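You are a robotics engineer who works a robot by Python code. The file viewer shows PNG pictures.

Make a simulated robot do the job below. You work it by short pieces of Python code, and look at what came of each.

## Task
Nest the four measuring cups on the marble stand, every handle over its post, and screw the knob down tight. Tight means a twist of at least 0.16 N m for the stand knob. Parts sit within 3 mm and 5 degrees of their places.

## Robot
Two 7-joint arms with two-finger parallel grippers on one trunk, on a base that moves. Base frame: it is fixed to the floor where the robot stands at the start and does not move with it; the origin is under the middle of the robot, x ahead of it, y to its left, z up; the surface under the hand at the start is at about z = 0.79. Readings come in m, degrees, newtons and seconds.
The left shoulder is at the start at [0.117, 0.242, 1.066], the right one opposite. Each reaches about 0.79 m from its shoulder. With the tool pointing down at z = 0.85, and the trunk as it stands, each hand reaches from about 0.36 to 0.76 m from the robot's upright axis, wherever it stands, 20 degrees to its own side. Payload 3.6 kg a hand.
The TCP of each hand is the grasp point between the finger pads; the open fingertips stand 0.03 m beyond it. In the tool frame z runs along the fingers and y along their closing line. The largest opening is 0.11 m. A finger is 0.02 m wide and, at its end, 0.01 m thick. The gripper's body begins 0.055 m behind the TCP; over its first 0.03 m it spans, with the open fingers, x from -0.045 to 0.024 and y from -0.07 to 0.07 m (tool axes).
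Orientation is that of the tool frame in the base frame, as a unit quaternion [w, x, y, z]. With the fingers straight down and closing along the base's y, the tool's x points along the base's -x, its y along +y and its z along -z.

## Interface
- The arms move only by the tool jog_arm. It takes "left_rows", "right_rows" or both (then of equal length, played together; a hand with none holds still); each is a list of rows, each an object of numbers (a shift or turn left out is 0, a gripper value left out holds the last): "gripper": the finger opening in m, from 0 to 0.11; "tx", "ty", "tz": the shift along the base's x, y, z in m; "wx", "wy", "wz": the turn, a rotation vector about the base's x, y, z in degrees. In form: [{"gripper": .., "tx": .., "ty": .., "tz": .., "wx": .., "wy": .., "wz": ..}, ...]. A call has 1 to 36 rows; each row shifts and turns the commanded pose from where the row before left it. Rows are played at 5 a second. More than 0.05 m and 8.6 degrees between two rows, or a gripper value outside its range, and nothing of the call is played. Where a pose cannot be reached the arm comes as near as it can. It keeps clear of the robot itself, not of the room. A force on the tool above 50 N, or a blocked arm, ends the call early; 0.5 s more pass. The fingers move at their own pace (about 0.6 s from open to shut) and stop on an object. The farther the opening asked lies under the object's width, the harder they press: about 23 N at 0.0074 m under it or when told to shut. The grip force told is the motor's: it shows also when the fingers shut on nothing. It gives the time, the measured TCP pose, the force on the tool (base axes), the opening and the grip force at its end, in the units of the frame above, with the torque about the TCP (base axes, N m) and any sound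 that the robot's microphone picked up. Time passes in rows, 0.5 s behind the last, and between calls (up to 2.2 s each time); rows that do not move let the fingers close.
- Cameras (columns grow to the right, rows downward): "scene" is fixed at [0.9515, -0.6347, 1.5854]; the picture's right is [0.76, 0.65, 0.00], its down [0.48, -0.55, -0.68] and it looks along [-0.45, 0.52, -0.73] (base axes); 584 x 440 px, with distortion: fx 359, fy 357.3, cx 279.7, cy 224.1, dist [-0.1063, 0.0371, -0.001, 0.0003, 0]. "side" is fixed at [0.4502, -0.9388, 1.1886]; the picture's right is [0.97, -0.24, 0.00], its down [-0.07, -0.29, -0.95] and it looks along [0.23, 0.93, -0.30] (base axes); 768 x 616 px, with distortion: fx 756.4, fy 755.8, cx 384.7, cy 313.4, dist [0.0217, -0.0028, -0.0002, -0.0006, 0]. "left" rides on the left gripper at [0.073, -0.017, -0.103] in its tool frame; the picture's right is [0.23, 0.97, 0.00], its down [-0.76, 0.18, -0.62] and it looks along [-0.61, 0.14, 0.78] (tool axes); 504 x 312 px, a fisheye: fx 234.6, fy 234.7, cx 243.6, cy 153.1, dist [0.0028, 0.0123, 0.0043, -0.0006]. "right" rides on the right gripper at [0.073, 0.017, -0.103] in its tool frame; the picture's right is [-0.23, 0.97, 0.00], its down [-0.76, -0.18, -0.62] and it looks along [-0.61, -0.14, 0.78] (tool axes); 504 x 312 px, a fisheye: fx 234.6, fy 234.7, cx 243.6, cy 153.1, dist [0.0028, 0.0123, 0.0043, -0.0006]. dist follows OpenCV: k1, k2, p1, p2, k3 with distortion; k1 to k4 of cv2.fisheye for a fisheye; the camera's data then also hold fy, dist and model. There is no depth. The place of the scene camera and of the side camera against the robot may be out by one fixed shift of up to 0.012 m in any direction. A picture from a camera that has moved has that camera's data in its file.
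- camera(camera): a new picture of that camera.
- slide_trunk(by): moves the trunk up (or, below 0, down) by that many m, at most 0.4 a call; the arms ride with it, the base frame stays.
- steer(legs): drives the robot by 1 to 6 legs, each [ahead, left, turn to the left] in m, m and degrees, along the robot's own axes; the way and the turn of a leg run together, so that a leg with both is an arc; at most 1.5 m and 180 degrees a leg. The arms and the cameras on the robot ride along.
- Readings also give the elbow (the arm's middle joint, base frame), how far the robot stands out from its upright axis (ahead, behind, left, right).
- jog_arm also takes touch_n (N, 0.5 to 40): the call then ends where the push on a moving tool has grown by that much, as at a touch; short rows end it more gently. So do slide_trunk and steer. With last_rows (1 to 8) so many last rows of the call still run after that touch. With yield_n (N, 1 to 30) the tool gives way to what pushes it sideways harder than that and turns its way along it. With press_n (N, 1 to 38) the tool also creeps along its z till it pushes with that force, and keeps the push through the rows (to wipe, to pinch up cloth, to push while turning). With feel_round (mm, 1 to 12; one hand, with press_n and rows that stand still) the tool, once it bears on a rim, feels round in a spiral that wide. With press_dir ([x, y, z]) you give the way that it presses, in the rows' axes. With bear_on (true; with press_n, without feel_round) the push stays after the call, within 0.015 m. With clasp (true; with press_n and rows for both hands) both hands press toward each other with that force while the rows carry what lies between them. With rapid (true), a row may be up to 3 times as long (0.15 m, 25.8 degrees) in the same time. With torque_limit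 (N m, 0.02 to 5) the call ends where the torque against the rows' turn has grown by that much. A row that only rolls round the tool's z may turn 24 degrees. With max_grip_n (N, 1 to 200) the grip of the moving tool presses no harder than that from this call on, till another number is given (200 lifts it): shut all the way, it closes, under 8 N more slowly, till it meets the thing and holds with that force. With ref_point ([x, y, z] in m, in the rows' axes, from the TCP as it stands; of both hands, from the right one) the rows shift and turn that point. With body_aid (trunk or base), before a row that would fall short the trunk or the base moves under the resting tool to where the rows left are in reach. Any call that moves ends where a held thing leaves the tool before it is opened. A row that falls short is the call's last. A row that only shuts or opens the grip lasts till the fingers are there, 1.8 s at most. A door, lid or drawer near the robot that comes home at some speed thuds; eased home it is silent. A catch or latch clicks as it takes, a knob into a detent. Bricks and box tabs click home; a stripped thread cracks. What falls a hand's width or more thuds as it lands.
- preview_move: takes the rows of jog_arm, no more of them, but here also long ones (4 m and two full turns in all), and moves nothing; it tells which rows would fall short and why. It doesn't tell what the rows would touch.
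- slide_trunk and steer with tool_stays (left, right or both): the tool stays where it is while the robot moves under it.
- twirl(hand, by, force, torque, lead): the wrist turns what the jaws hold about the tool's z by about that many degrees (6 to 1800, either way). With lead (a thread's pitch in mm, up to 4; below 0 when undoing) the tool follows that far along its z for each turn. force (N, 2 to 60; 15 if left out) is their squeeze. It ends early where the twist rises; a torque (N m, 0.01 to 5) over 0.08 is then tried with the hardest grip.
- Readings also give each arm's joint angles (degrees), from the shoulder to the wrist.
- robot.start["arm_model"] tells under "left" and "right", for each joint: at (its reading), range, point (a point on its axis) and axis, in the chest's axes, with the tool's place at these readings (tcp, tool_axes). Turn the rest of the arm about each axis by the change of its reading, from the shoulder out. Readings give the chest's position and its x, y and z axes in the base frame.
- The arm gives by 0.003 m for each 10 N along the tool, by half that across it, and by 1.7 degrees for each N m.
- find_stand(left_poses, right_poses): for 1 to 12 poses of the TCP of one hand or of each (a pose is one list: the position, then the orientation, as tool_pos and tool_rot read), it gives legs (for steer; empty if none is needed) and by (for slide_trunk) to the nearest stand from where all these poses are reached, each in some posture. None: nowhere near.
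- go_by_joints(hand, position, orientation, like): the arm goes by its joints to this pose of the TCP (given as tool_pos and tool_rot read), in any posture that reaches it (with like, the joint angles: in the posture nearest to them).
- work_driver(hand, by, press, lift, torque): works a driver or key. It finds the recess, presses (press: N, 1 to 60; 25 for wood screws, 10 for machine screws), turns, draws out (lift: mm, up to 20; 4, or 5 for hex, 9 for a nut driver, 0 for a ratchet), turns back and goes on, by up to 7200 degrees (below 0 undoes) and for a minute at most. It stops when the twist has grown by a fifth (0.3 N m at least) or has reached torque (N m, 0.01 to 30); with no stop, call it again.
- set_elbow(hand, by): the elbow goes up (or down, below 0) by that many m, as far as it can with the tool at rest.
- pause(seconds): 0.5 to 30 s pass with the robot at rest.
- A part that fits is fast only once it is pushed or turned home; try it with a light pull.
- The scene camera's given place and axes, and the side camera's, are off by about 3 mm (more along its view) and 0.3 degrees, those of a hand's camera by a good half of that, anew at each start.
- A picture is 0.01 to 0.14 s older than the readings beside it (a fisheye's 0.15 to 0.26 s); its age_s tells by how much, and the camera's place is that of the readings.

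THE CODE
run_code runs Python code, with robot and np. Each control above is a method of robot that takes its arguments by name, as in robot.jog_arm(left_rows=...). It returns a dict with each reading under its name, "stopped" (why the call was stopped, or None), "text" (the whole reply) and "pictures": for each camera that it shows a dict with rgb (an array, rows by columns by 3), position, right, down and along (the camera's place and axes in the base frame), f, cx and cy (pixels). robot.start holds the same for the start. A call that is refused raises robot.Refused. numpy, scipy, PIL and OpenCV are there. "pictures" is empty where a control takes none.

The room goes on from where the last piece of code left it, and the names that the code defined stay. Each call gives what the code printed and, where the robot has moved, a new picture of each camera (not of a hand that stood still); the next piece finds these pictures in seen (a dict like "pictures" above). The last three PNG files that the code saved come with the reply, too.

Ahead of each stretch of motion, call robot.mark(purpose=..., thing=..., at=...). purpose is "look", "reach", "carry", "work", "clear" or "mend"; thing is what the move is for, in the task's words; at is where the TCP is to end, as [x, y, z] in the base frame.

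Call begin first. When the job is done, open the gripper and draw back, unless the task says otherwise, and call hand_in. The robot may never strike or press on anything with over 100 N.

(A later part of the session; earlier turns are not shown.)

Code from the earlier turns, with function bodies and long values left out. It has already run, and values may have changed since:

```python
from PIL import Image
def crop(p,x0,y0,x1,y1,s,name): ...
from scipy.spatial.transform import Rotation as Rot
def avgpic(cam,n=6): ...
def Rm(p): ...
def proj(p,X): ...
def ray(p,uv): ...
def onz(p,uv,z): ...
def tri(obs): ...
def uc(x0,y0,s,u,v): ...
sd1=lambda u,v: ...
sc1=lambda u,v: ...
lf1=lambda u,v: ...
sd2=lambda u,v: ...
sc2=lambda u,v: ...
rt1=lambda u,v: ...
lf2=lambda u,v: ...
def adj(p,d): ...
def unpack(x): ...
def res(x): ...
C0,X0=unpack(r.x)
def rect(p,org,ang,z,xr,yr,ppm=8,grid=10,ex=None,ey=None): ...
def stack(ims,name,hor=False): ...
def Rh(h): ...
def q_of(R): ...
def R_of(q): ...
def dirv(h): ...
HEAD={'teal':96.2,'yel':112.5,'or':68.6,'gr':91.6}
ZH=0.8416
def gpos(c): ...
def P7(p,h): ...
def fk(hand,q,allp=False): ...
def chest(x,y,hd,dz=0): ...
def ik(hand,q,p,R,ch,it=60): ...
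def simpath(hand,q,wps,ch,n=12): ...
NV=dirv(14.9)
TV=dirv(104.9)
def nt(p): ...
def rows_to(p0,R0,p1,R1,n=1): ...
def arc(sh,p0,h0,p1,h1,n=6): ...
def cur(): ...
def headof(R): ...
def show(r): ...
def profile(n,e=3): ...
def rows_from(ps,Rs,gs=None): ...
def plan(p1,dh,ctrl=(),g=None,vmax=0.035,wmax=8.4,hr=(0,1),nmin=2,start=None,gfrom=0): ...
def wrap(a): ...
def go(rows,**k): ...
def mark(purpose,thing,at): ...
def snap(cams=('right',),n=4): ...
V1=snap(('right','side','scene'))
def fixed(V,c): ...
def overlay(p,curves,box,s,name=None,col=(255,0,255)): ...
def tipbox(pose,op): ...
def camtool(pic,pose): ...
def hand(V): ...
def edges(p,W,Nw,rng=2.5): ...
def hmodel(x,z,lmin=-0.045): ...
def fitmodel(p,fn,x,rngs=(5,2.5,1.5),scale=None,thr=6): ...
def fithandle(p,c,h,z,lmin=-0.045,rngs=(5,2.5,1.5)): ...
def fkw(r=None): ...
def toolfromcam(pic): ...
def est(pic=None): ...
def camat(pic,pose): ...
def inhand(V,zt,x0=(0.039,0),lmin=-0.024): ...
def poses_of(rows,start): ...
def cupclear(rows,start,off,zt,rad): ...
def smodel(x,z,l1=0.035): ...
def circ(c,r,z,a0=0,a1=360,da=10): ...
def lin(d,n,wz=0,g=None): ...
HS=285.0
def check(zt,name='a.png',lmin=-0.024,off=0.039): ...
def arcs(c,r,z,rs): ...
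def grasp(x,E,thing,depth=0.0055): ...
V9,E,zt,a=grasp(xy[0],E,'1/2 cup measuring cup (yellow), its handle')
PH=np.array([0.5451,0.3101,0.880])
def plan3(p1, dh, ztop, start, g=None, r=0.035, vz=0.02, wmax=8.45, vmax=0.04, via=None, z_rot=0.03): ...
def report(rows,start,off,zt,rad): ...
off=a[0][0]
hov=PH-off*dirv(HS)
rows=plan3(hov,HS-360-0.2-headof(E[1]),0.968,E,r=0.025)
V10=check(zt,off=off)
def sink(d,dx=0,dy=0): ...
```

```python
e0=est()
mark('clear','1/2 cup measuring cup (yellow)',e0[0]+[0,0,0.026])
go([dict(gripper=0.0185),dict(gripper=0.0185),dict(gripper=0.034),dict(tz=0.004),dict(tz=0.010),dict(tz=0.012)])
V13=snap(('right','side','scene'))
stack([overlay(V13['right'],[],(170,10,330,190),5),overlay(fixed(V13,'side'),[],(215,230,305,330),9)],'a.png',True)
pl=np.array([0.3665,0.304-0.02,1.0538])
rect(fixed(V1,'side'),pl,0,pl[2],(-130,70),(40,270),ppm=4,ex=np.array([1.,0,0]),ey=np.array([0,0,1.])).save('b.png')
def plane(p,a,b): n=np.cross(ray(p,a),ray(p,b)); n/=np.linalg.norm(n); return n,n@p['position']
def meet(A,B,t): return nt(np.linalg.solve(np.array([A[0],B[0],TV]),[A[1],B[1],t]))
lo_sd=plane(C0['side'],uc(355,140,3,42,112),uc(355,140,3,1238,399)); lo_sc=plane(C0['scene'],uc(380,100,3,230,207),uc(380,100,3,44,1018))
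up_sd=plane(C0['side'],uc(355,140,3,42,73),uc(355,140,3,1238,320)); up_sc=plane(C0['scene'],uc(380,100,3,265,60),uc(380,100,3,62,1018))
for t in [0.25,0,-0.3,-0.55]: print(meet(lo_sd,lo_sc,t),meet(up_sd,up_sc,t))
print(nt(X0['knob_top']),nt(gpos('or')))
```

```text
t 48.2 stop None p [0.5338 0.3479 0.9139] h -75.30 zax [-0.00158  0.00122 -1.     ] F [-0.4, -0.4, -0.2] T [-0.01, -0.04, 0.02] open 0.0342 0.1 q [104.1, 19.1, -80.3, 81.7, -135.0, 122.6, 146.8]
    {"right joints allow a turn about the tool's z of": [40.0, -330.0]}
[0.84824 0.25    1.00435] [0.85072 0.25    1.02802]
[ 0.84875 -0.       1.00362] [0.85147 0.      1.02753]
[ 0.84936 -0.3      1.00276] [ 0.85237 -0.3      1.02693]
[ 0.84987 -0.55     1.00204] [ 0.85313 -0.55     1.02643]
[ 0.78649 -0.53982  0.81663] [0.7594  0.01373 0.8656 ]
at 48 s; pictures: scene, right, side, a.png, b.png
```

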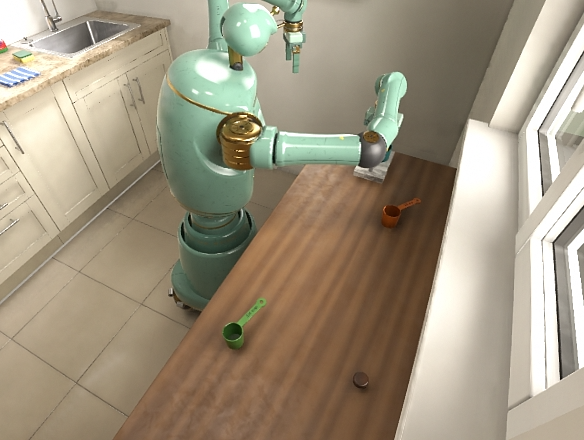

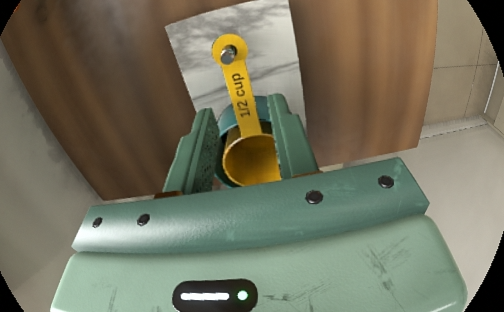

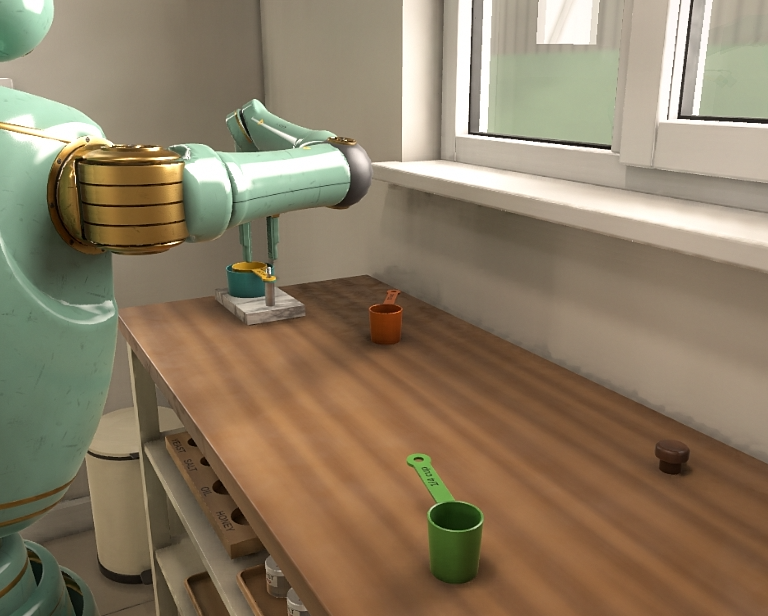

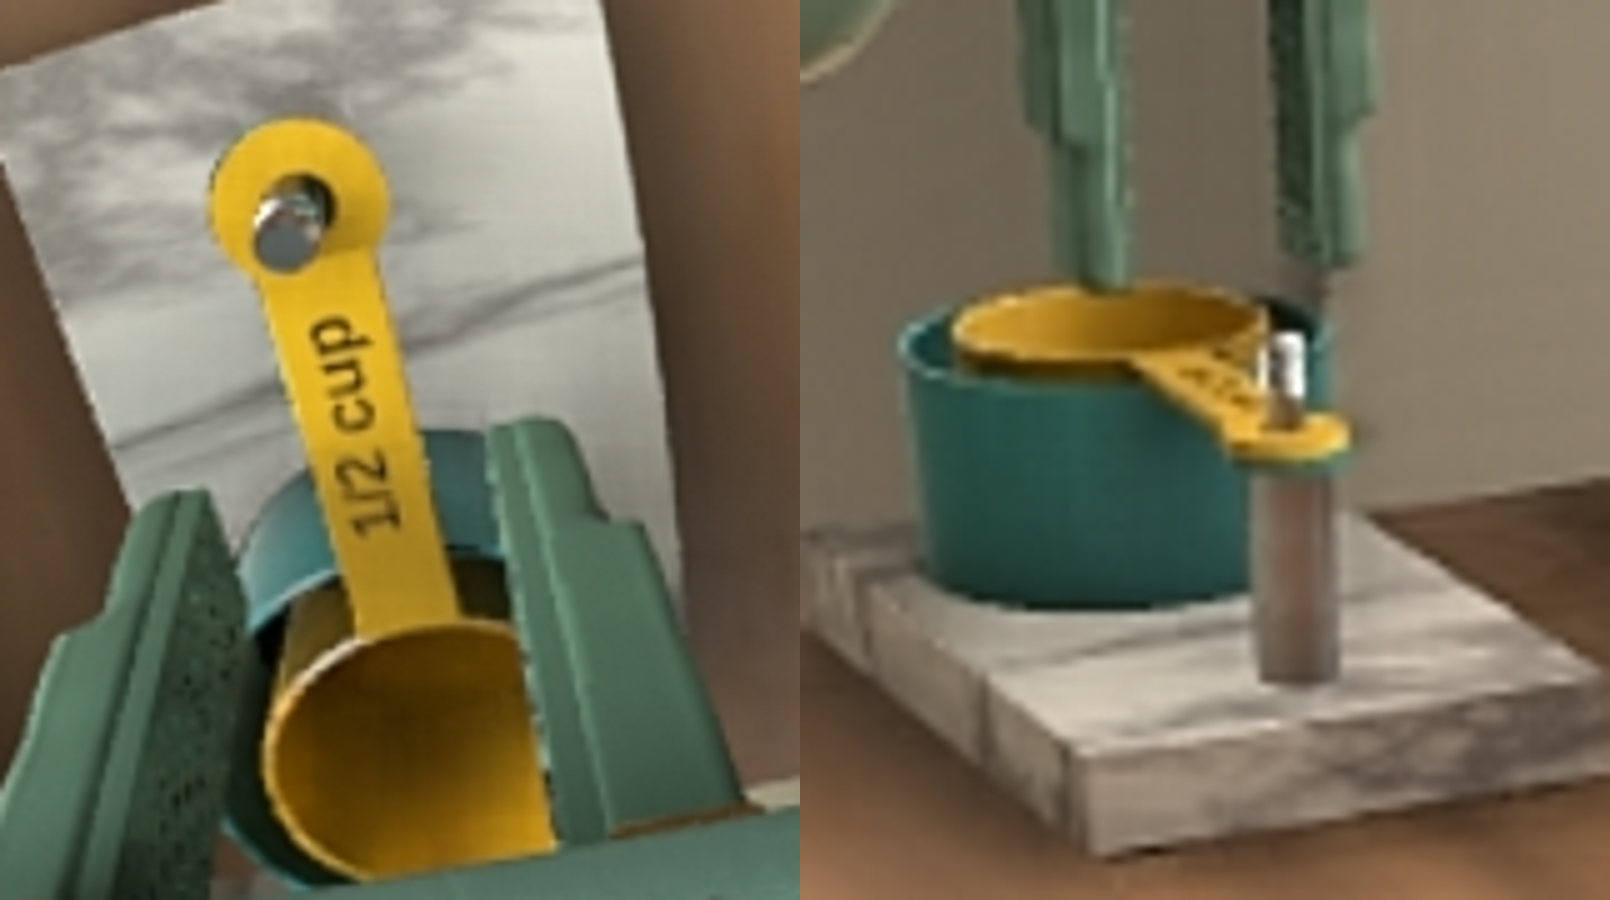

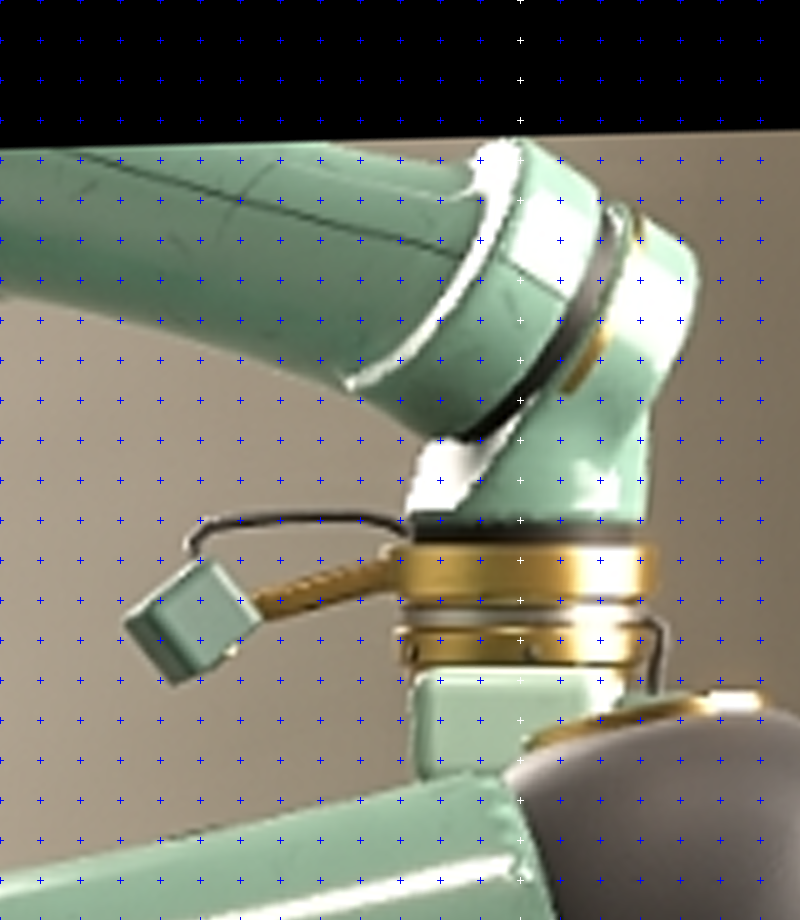

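```python
CAMPTS=np.array([[r*np.cos(np.radians(a)),r*np.sin(np.radians(a)),-z] for r,z in [(0.102,0.114),(0.084,0.14),(0.088,0.098)] for a in (3,13,23)])
def sillclear(rows,start):
    o=[]
    for p,R in poses_of(rows,start):
        W=p+R.apply(CAMPTS); dn=np.maximum(0.848-W@NV,0); dz=np.maximum(np.maximum(1.002-W[:,2],W[:,2]-1.028),0); o.append(np.hypot(dn,dz).min())
    return np.round(o,3)
ho=68.6; hole=np.array([0.7440,0.2425,0]); hov=hole-0.042*dirv(ho); hov[2]=ZH+0.03+0.012
e1=est()
rows=plan(hov,ho-headof(e1[1]),ctrl=[e1[0]+[0,0,0.035],hov-0.07*NV+[0,0,0.02]],hr=(0.0,0.86),start=e1)
print(len(rows),sillclear(rows,e1)); print([(round(float(p[2]),3),round(float(np.linalg.norm((p-PH)[:2])),3)) for p,R in poses_of(rows,e1)])
pv=robot.preview_move(right_rows=rows)['text']; print(pv)
if pv.startswith('every') and sillclear(rows,e1).min()>0.005:
    mark('reach','1/3 cup measuring cup (orange), its handle',hov-[0,0,0.017])
    go(rows)
    V14=snap(('right','side')); E=est(V14['right']); pc=camat(V14['right'],E)
    xo=fithandle(pc,hole,ho,ZH); print(E[0],E[1].as_matrix()[:,2],headof(E[1]),hov,xo)
    stack([overlay(pc,[hmodel(xo[0],ZH)[0]],(180,20,300,150),7),overlay(fixed(V14,'side'),[tipbox(E,0.034)],(340,180,470,350),6)],'a.png',True)
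```

```text
23 [0.244 0.235 0.218 0.199 0.179 0.161 0.143 0.127 0.112 0.099 0.088 0.078 0.071 0.063 0.056 0.048 0.043 0.038 0.034 0.023 0.013 0.007 0.006]
[(0.917, 0.039), (0.922, 0.035), (0.926, 0.026), (0.927, 0.018), (0.927, 0.017), (0.927, 0.024), (0.925, 0.035), (0.924, 0.047), (0.922, 0.06), (0.92, 0.072), (0.918, 0.085), (0.915, 0.097), (0.913, 0.11), (0.91, 0.123), (0.907, 0.135), (0.904, 0.148), (0.9, 0.16), (0.897, 0.173), (0.893, 0.185), (0.889, 0.196), (0.886, 0.206), (0.884, 0.211), (0.884, 0.212)]
every row is in reach
t 53.2 stop None p [0.7278 0.2042 0.8839] h 68.65 zax [-0.0033  -0.00226 -0.99999] F [-0.2, -0.2, 0.1] T [0.02, 0.01, -0.03] open 0.0342 0.0 q [114.8, 50.3, -102.1, 86.7, -116.0, 103.1, -13.8]
    {"right joints allow a turn about the tool's z of": [210.0, -160.0]}
[0.72846 0.2038  0.88365] [-0.00284 -0.00256 -0.99999] 68.70938883520249 [0.72868 0.2034  0.8836 ] (array([ 0.7438 ,  0.24526, 68.59101,  0.01164,  0.00474,  0.00787]), 0.234725312834764, 126)
at 53 s; pictures: scene, right, side, a.png
```

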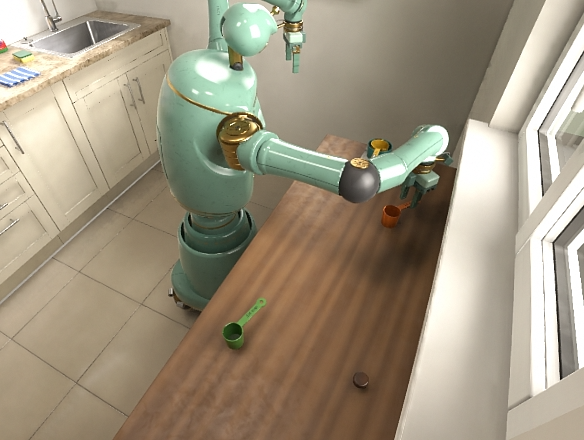

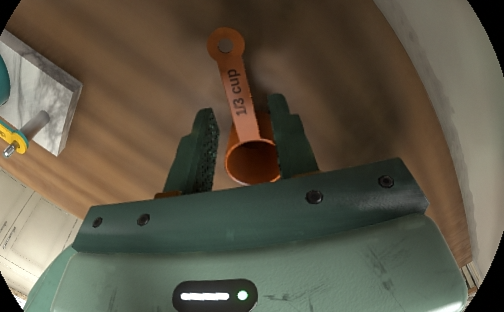

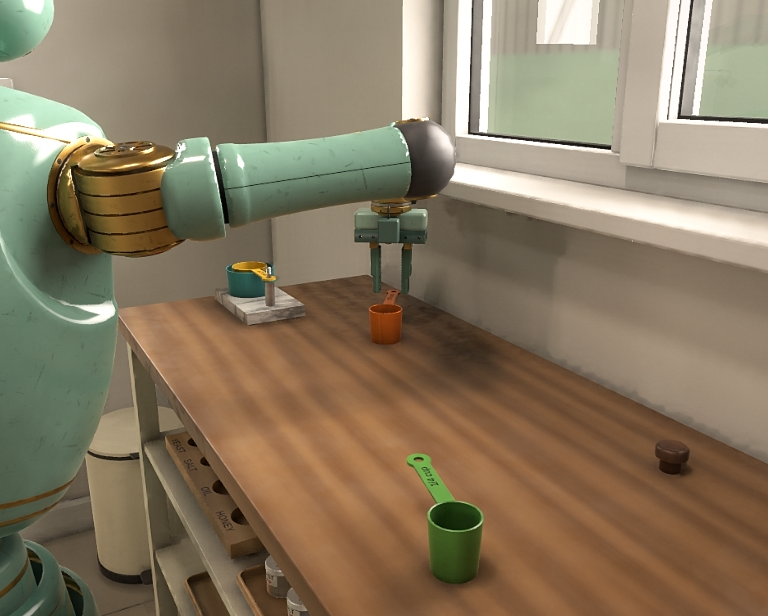

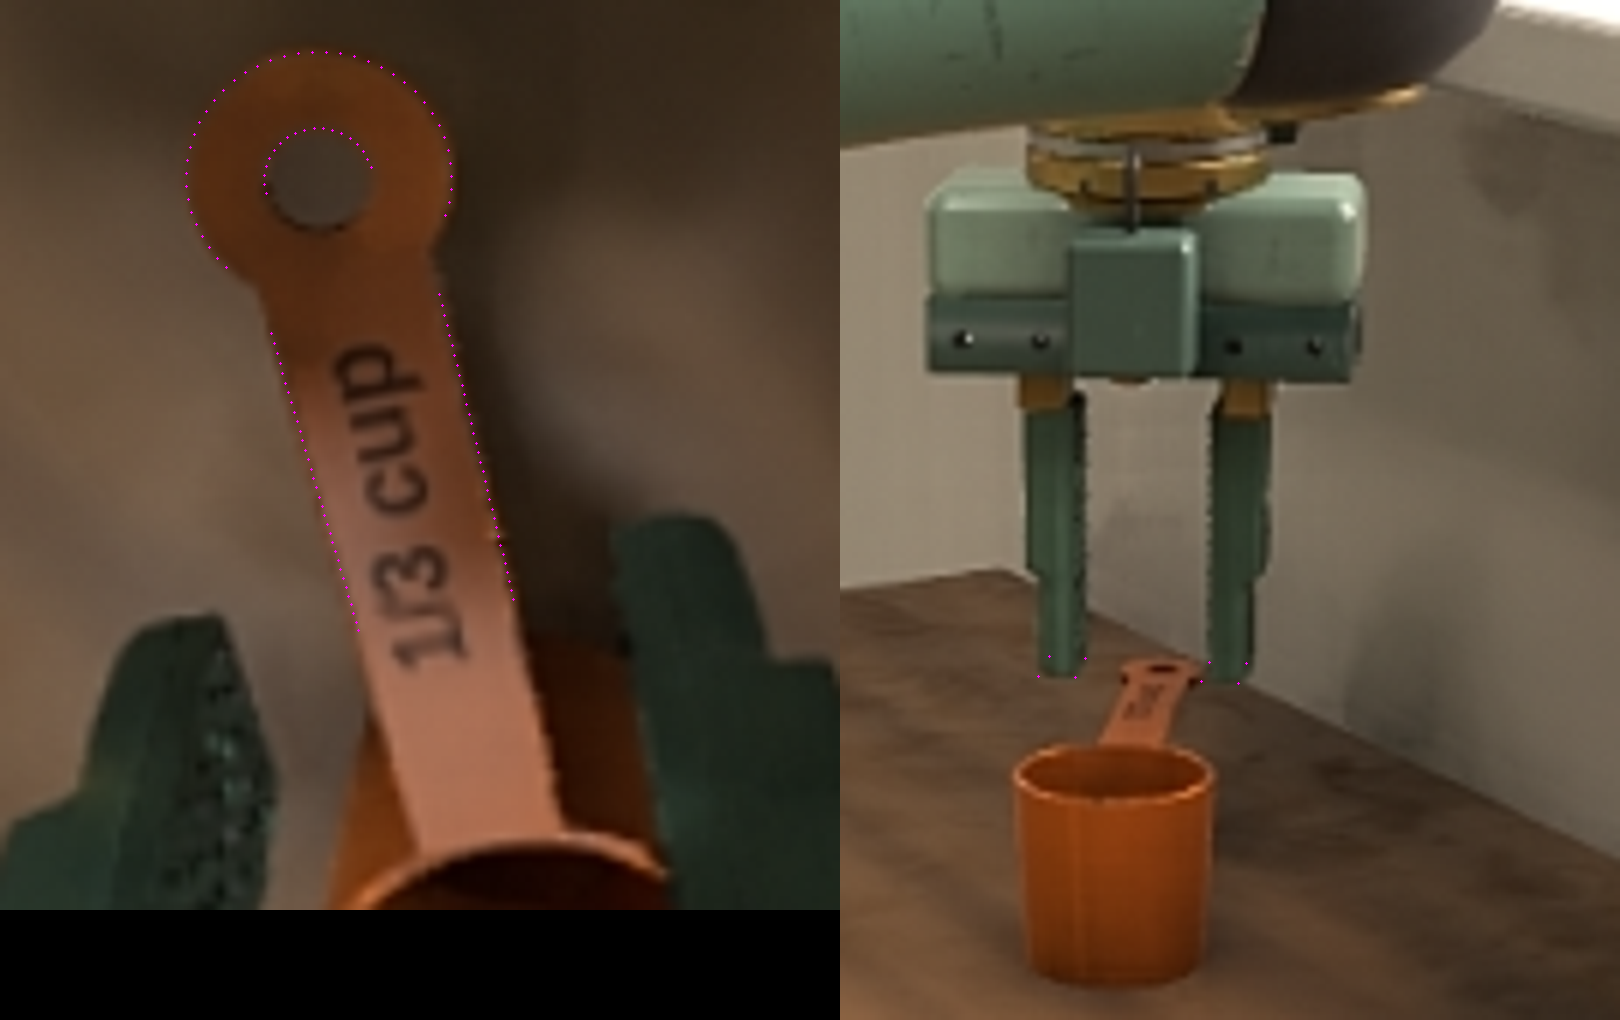

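```python
V15,E,zt,a=grasp(xo[0],E,'1/3 cup measuring cup (orange), its handle',depth=0.0053)
stack([overlay(V15['right'],[],(180,20,300,150),7),overlay(fixed(V15,'side'),[tipbox(E,0.016)],(350,265,430,350),11)],'a.png',True)
off=a[0][0]
# cup sizes
for c,r0 in [('yel',0.031),('or',0.026)]:
    stack([rect(C0[k],X0[c+'_rim'],HEAD[c],0.8416,(-40,40),(-40,40),ppm=6) for k in ['side','scene']],c+'.png',True)
pc13=camat(V13['right'],toolfromcam(V13['right']))
xs=fitmodel(pc13,lambda x:smodel(x,0.813),[PH[0],PH[1],HS,0.0512]); print('stand',xs); print('yellow on stand',fithandle(pc13,PH,HS,0.8612,lmin=-0.05))
stack([Image.open('yel.png'),Image.open('or.png')],'b.png')
rect(pc13,np.r_[xs[0][:2]+[-.0002,-.0003],0]-0.098*dirv(xs[0][2]),xs[0][2],0.8612,(-20,120),(-55,55),ppm=8).save('c.png')
import os; os.remove('yel.png'); os.remove('or.png')
```

```text
t 55.0 stop None p [0.7283 0.2103 0.8664] h 68.81 zax [ 0.00278 -0.00052 -1.     ] F [0.3, 0.3, 0.0] T [0.0, 0.02, -0.03] open 0.0151 13.9 q [112.5, 49.5, -101.8, 86.0, -116.4, 100.7, -12.5]
    {"right joints allow a turn about the tool's z of": [210.0, -160.0]}
target [0.72956 0.20895 0.8663 ] est [0.72911 0.20919 0.86607] [ 0.00141  0.00007 -1.     ] 68.85399074072728
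zt 0.024473547043396215 (array([ 0.03818,  0.00007, -0.28329,  0.01167,  0.00458,  0.008  ]), 0.1878282259358748, 84)
stand (array([  0.54593,   0.31116, 285.06429,   0.05329]), 0.10705250423405765, 81)
yellow on stand (array([  0.54529,   0.31204, 284.80961,   0.01197,   0.00462,   0.00832]), 0.2070813301145879, 138)
at 55 s; pictures: scene, right, side, a.png, b.png, c.png
```

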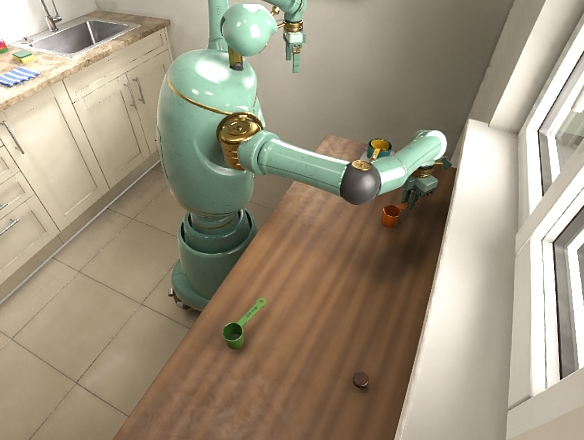

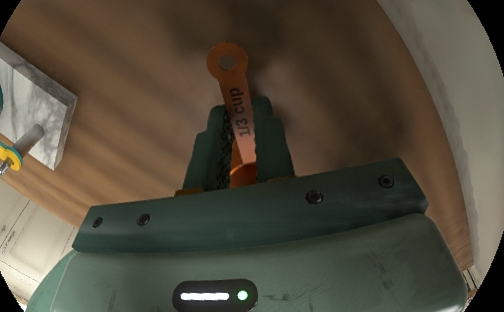

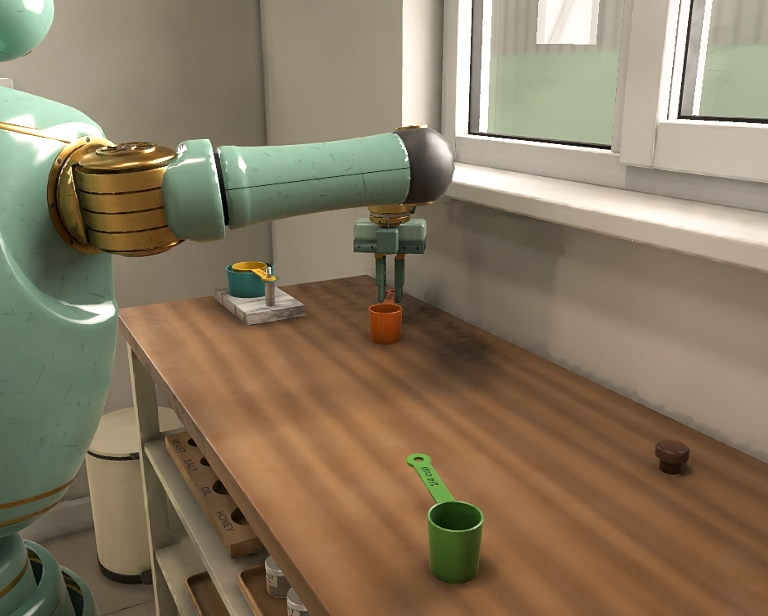

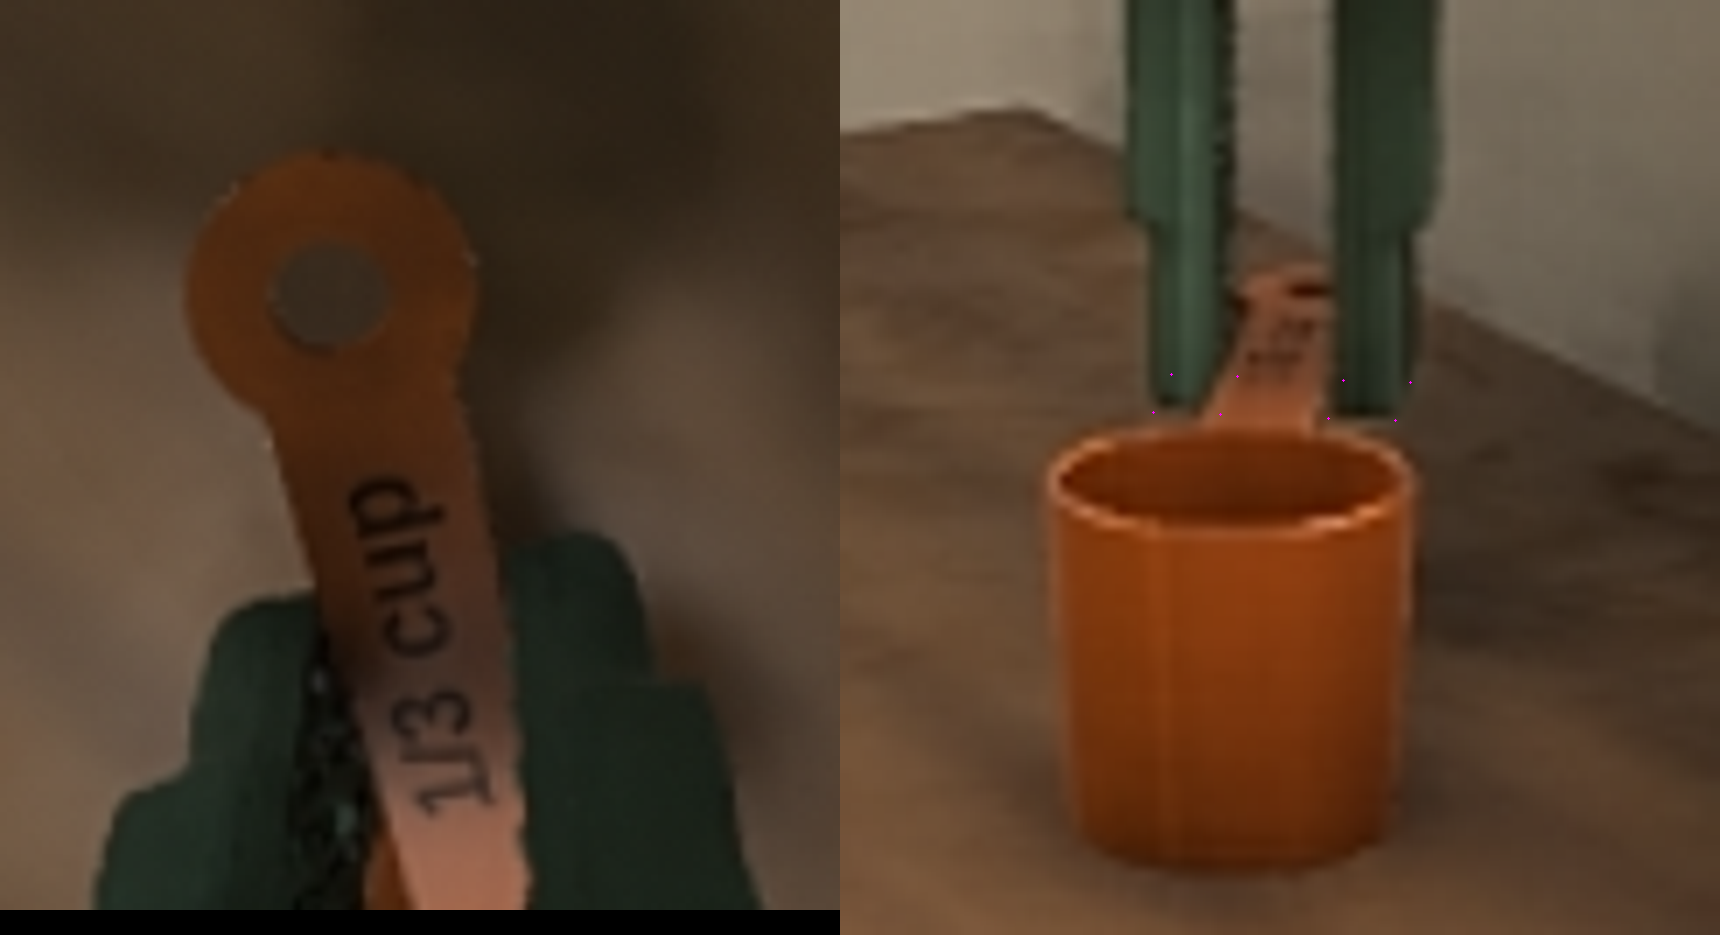

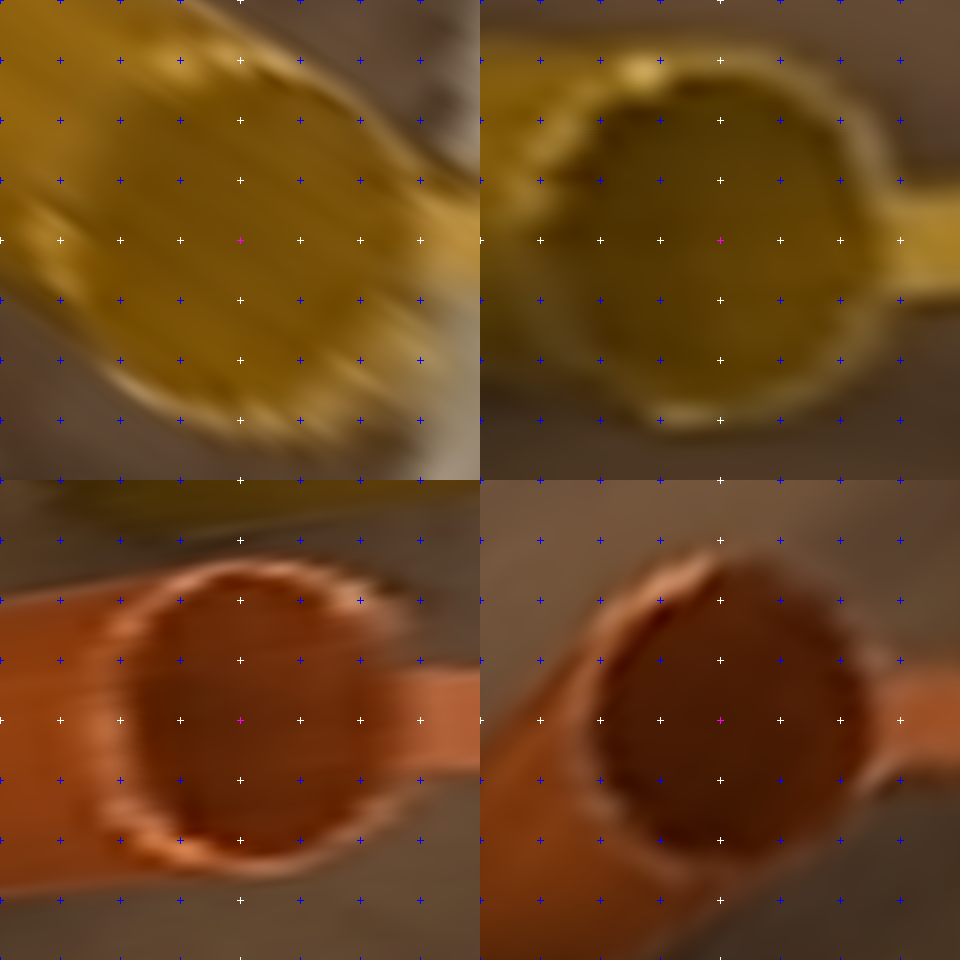

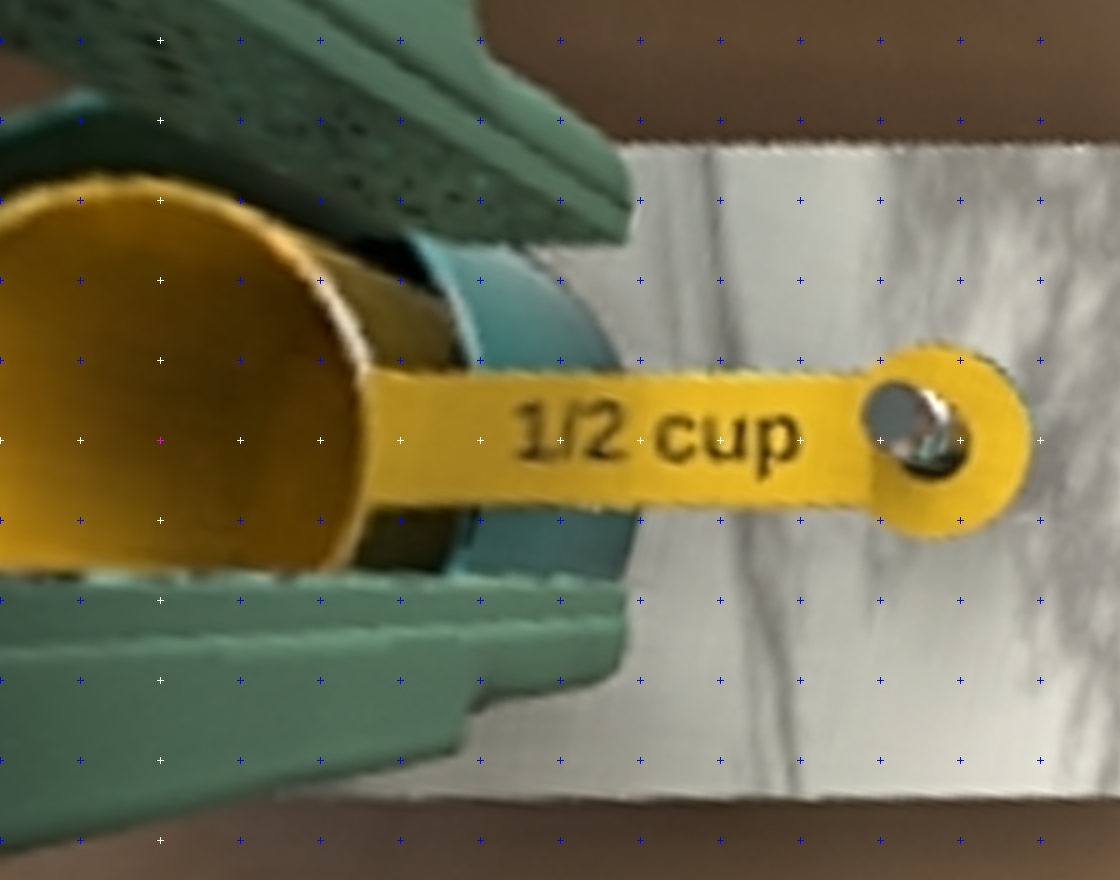

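```python
from scipy.interpolate import PchipInterpolator
def Rtilt(zax,h):
    z=np.array([zax[0],zax[1],-1.]); z/=np.linalg.norm(z); return Rot.from_rotvec(np.cross([0,0,-1.],z))*Rh(h)
# commanded offset from the pose at which the yellow hole was centred over the post (hole z 0.8845)
E14=(np.array([0.72846,0.2038,0.88365]),Rtilt([-0.00284,-0.00256],68.709))
CUM={'p':np.array([0.0001,0.0001,-0.0207+0.026])+(hov-e1[0])+(np.array([0.72956,0.20895,0.8663])-E14[0]),'R':Rh(68.591)*E14[1].inv()*Rh(68.6)*e1[1].inv()}
def go(rows,**k):
    r=robot.jog_arm(right_rows=rows,**k); show(r); CUM['p'],CUM['R']=poses_of(rows,(CUM['p'],CUM['R']))[-1]; return r
REF=(np.array([0.5352,0.3482,0.9090]),Rtilt([-0.003,0.0005],284.75))
def cmd(): return REF[0]+CUM['p'],CUM['R']*REF[1]
c0=cmd(); print(c0[0],c0[1].as_matrix()[:,2],headof(c0[1]),'est',E[0])
def keyed(start,keys,g=None):
    p0,R0=start; h0=headof(R0); tilt=(R0*Rh(h0).inv()).as_rotvec(); N=keys[-1][0]
    K=[(-1,p0,h0),(0,p0,h0)]+list(keys)+[(N+1,keys[-1][1],keys[-1][2])]
    f=PchipInterpolator([k[0] for k in K],[np.r_[k[1],k[2]] for k in K]); Y=f(np.arange(N+1))
    rows=rows_from(Y[:,:3],[Rot.from_rotvec(tilt*max(0,1-1.5*i/N))*Rh(Y[i,3]) for i in range(N+1)],[g]*(N+1))
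    print('rows',N,'max step',np.linalg.norm(np.diff(Y[:,:3],axis=0),axis=1).max().round(4),abs(np.diff(Y[:,3])).max().round(2)); return rows
zt=0.0241; off=0.0383
hv=REF[0]+(0.0386-off)*dirv(HS); hv[2]=0.887+zt
p0=c0[0]; Z=lambda p,z:np.array([p[0],p[1],z]); mix=lambda a,b,s:a+(b-a)*s
rows=keyed(c0,[(2,p0+[0,0,0.011],68.6),(5,Z(mix(p0,hv,0.16),0.897),60),(12,Z(mix(p0,hv,0.58),0.962),7),(21,Z(mix(p0,hv,0.96),0.968),-62),(24,Z(hv,0.955),-75.15),(29,hv,-75.15)])
print(sillclear(rows,c0)); report(rows,c0,off,zt,0.027); print(robot.preview_move(right_rows=rows)['text'])
```

```text
[0.73058 0.20888 0.8659 ] [ 0.00208  0.00229 -1.     ] 68.49356665166749 est [0.72911 0.20919 0.86607]
rows 29 max step 0.0194 8.76
[0.016 0.011 0.006 0.011 0.018 0.024 0.031 0.042 0.056 0.069 0.081 0.091 0.101 0.114 0.128 0.144 0.161 0.178 0.195 0.211 0.223 0.234 0.244 0.247 0.247 0.246
 0.246 0.246 0.246]
[0.731 0.209 0.87 ] 69 bottom z 0.795  to post 0.200  to centre 0.315  cam n 0.833
[0.731 0.209 0.877] 69 bottom z 0.802  to post 0.200  to centre 0.315  cam n 0.833
[0.725 0.213 0.883] 67 bottom z 0.808  to post 0.191  to centre 0.307  cam n 0.830
[0.712 0.222 0.89 ] 64 bottom z 0.814  to post 0.173  to centre 0.289  cam n 0.824
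[0.699 0.231 0.897] 60 bottom z 0.822  to post 0.153  to centre 0.271  cam n 0.818
[0.688 0.239 0.906] 55 bottom z 0.831  to post 0.135  to centre 0.253  cam n 0.814
[0.676 0.248 0.917] 49 bottom z 0.842  to post 0.114  to centre 0.233  cam n 0.810
[0.663 0.257 0.929] 41 bottom z 0.854  to post 0.091  to centre 0.212  cam n 0.805
[0.651 0.265 0.941] 32 bottom z 0.866  to post 0.068  to centre 0.189  cam n 0.798
[0.639 0.274 0.951] 24 bottom z 0.876  to post 0.045  to centre 0.168  cam n 0.789
[0.628 0.282 0.958] 15 bottom z 0.883  to post 0.023  to centre 0.147  cam n 0.779
[0.617 0.29  0.962] 7 bottom z 0.887  to post 0.004  to centre 0.128  cam n 0.768
[0.607 0.297 0.963] -1 bottom z 0.888  to post -0.014  to centre 0.111  cam n 0.755
[0.597 0.304 0.964] -9 bottom z 0.889  to post -0.020  to centre 0.094  cam n 0.740
[0.587 0.311 0.965] -17 bottom z 0.890  to post -0.003  to centre 0.077  cam n 0.723
[0.578 0.318 0.966] -26 bottom z 0.891  to post 0.013  to centre 0.061  cam n 0.705
[0.569 0.324 0.967] -34 bottom z 0.892  to post 0.027  to centre 0.047  cam n 0.686
[0.561 0.33  0.967] -42 bottom z 0.892  to post 0.039  to centre 0.035  cam n 0.667
[0.553 0.335 0.968] -49 bottom z 0.893  to post 0.050  to centre 0.025  cam n 0.649
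[0.548 0.339 0.968] -56 bottom z 0.893  to post 0.057  to centre 0.017  cam n 0.633
[0.543 0.342 0.968] -62 bottom z 0.893  to post 0.063  to centre 0.011  cam n 0.619
[0.539 0.345 0.966] -68 bottom z 0.891  to post 0.067  to centre 0.005  cam n 0.606
[0.536 0.347 0.961] -73 bottom z 0.886  to post 0.071  to centre 0.001  cam n 0.594
[0.535 0.348 0.955] -75 bottom z 0.880  to post 0.072  to centre 0.001  cam n 0.590
[0.535 0.348 0.947] -75 bottom z 0.872  to post 0.072  to centre 0.001  cam n 0.590
[0.535 0.348 0.935] -75 bottom z 0.860  to post 0.072  to centre 0.001  cam n 0.590
[0.535 0.348 0.924] -75 bottom z 0.849  to post 0.072  to centre 0.001  cam n 0.590
[0.535 0.348 0.915] -75 bottom z 0.840  to post 0.072  to centre 0.001  cam n 0.590
[0.535 0.348 0.911] -75 bottom z 0.836  to post 0.072  to centre 0.001  cam n 0.590
every row is in reach
at 55 s; pictures: scene, side
```

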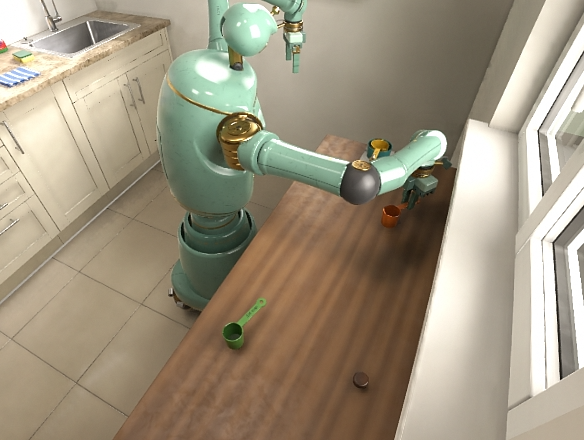

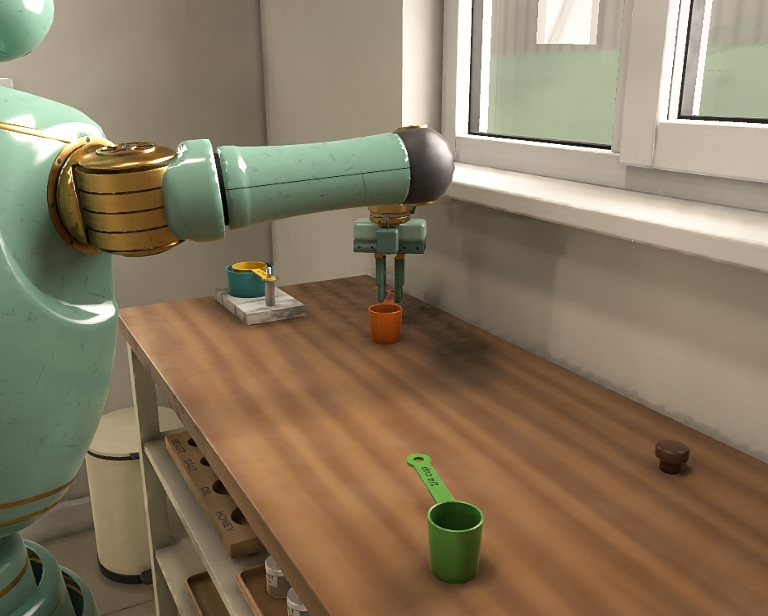

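```python
rows=keyed(c0,[(2,Z(mix(p0,hv,0.015),0.876),68.6),(5,Z(mix(p0,hv,0.16),0.897),61),(12,Z(mix(p0,hv,0.56),0.966),9),(21,Z(mix(p0,hv,0.95),0.970),-60),(24,Z(hv,0.958),-75.15),(27,Z(hv,0.941),-75.15)])
print(sillclear(rows,c0).min())
mark('carry','1/3 cup measuring cup (orange)',Z(hv,0.892))
go(rows)
V16=check(zt,off=off)
```

```text
rows 27 max step 0.0193 8.69
0.009
Traceback (most recent call last):
  File "code34", line 5, in <module>
    go(rows)
    ~~^^^^^^
  File "code33", line 9, in go
    r=robot.jog_arm(right_rows=rows,**k); show(r); CUM['p'],CUM['R']=poses_of(rows,(CUM['p'],CUM['R']))[-1]; return r
Refused: row 10 steps farther than a row can; nothing moved
at 55 s; pictures: scene, side
```

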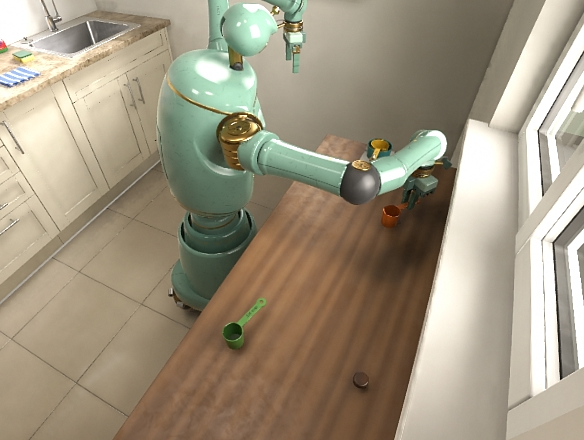

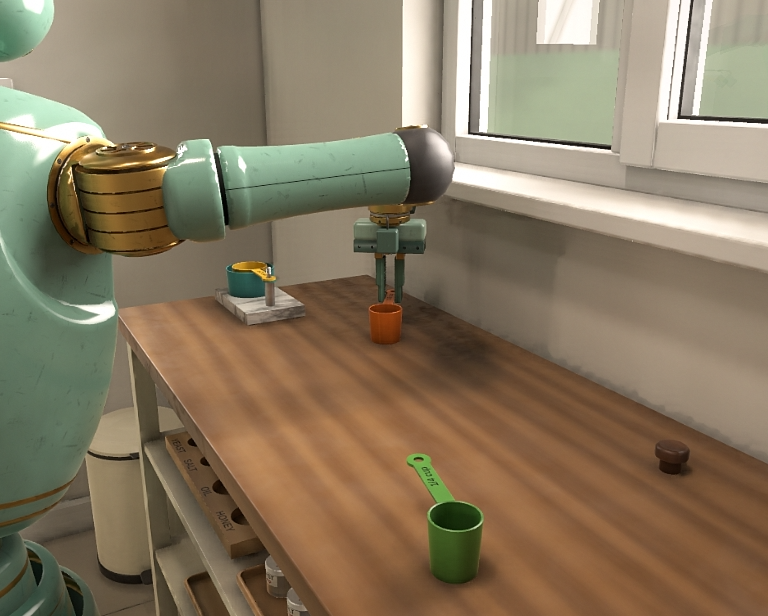

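```python
rows=keyed(c0,[(2,Z(mix(p0,hv,0.015),0.876),68.6),(5,Z(mix(p0,hv,0.16),0.897),60),(12,Z(mix(p0,hv,0.55),0.966),11),(22,Z(mix(p0,hv,0.96),0.970),-63),(25,Z(hv,0.957),-75.15),(28,Z(hv,0.941),-75.15)])
print(sillclear(rows,c0).min())
mark('carry','1/3 cup measuring cup (orange)',Z(hv,0.892))
go(rows)
V16=check(zt,off=off)
```

```text
rows 28 max step 0.019 8.21
0.009
t 61.0 stop None p [0.5336 0.3484 0.9394] h -75.05 zax [-0.00683 -0.00232 -0.99997] F [0.2, -1.1, -1.2] T [-0.01, -0.03, 0.0] open 0.0153 13.4 q [107.3, 18.9, -80.2, 80.9, -133.7, 125.1, 145.0]
    {"right joints allow a turn about the tool's z of": [40.0, -320.0]}
tool [0.53446 0.34785 0.94025] [-0.00572 -0.00233 -0.99998] zh 0.9161842380429689
stand (array([  0.54455,   0.31099, 285.16926,   0.05159]), 0.10047135030657073, 81)
hole (array([  0.54441,   0.31084, 285.34626,   0.01146,   0.00479,   0.00807]), 0.18771058420763362, 84)
post (array([0.54394, 0.31199]), 0.07308628708169873, 7)
post-hole mm: by stand [-0.25096 -0.3479 ] by top [-0.46075  1.15305] dh -0.17700063812179678 0.19528580147681396
at 61 s; pictures: scene, right, side, a.png
```

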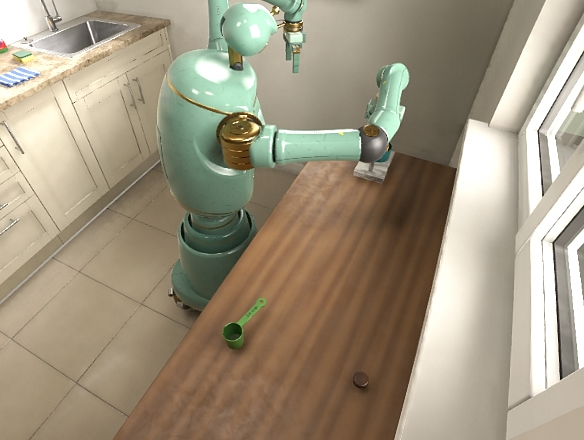

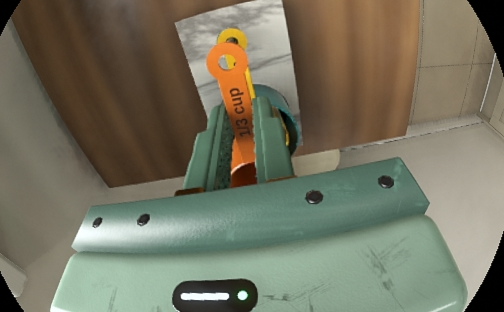

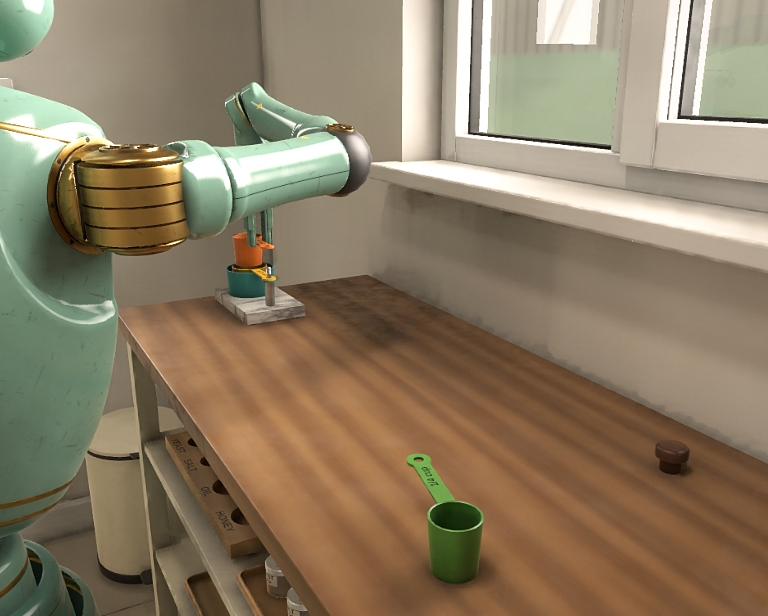

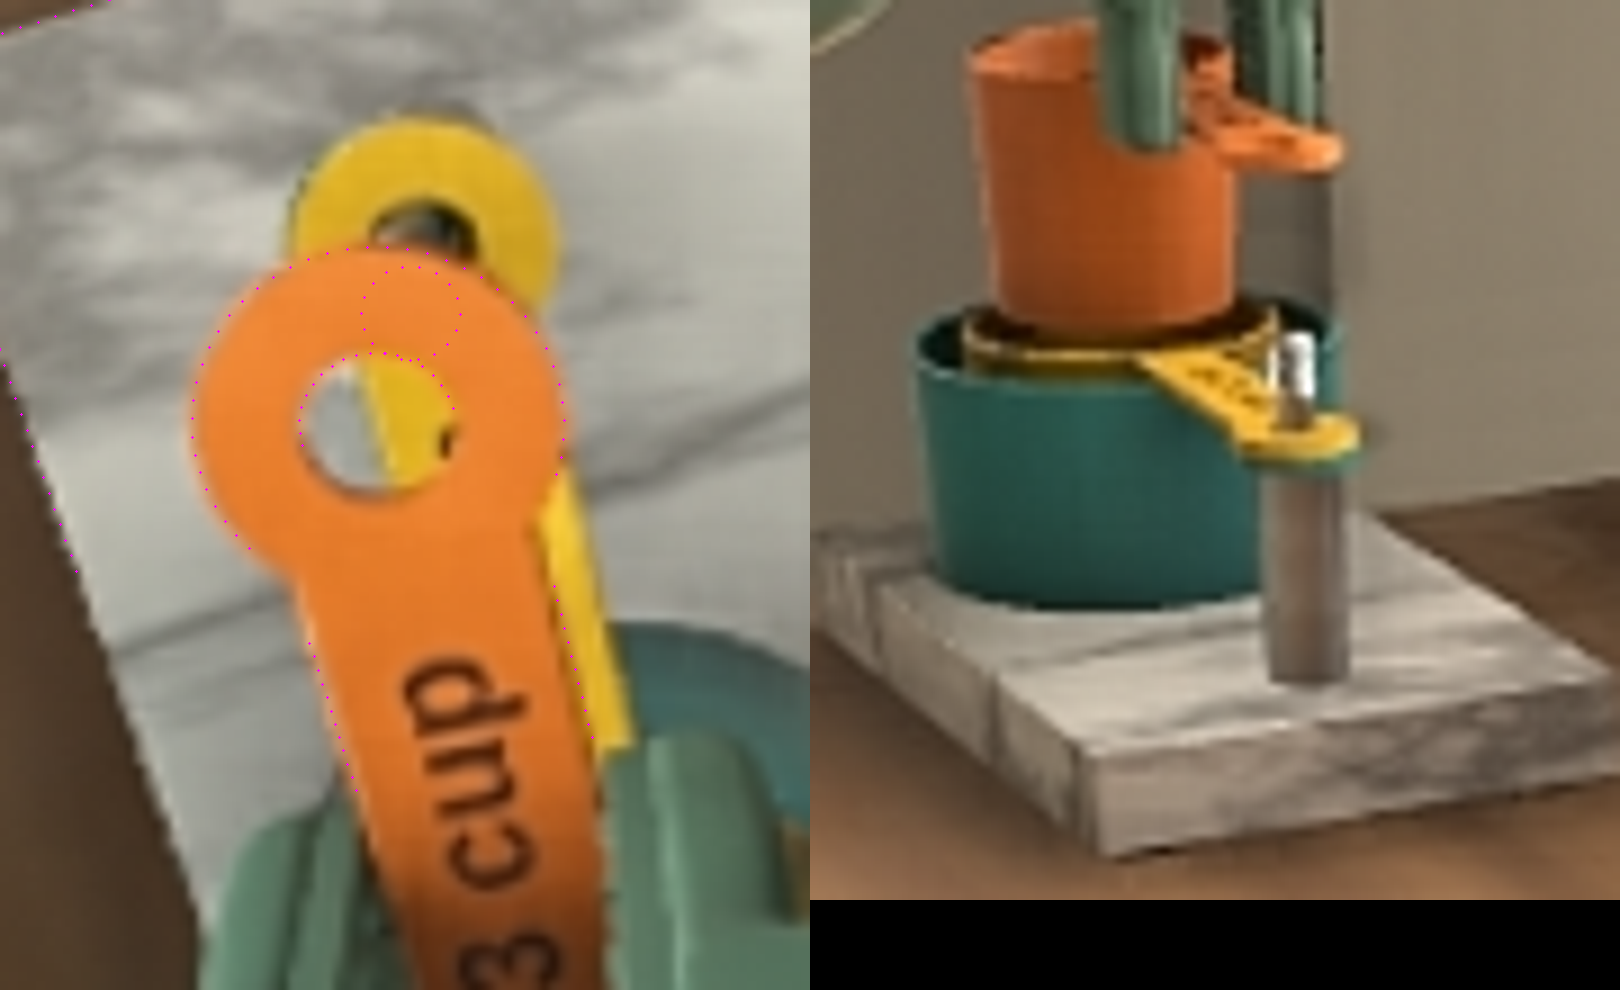

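```python
go(lin([0.0001,0,-0.0318],7))
V17=check(zt,off=off)
```

```text
t 62.7 stop None p [0.5336 0.3487 0.9084] h -74.89 zax [-0.00841 -0.00112 -0.99996] F [0.3, -0.2, 0.1] T [-0.02, -0.04, 0.03] open 0.0153 14.1 q [103.5, 19.2, -80.4, 82.0, -135.0, 122.0, 146.9]
    {"right joints allow a turn about the tool's z of": [40.0, -330.0]}
tool [0.53455 0.34773 0.909  ] [-0.00561 -0.00155 -0.99998] zh 0.8848992956808597
stand (array([  0.54494,   0.31083, 285.12849,   0.05161]), 0.10905129627352854, 81)
hole (array([  0.54455,   0.31081, 287.68715,   0.01143,   0.00457,   0.00866]), 0.2442324550259658, 84)
post (array([0.54476, 0.31062]), 0.0841550261784385, 16)
post-hole mm: by stand [-0.00609 -0.48735] by top [ 0.20855 -0.19167] dh -2.55865889031935 0.05949329298545081
at 63 s; pictures: scene, right, side, a.png
```

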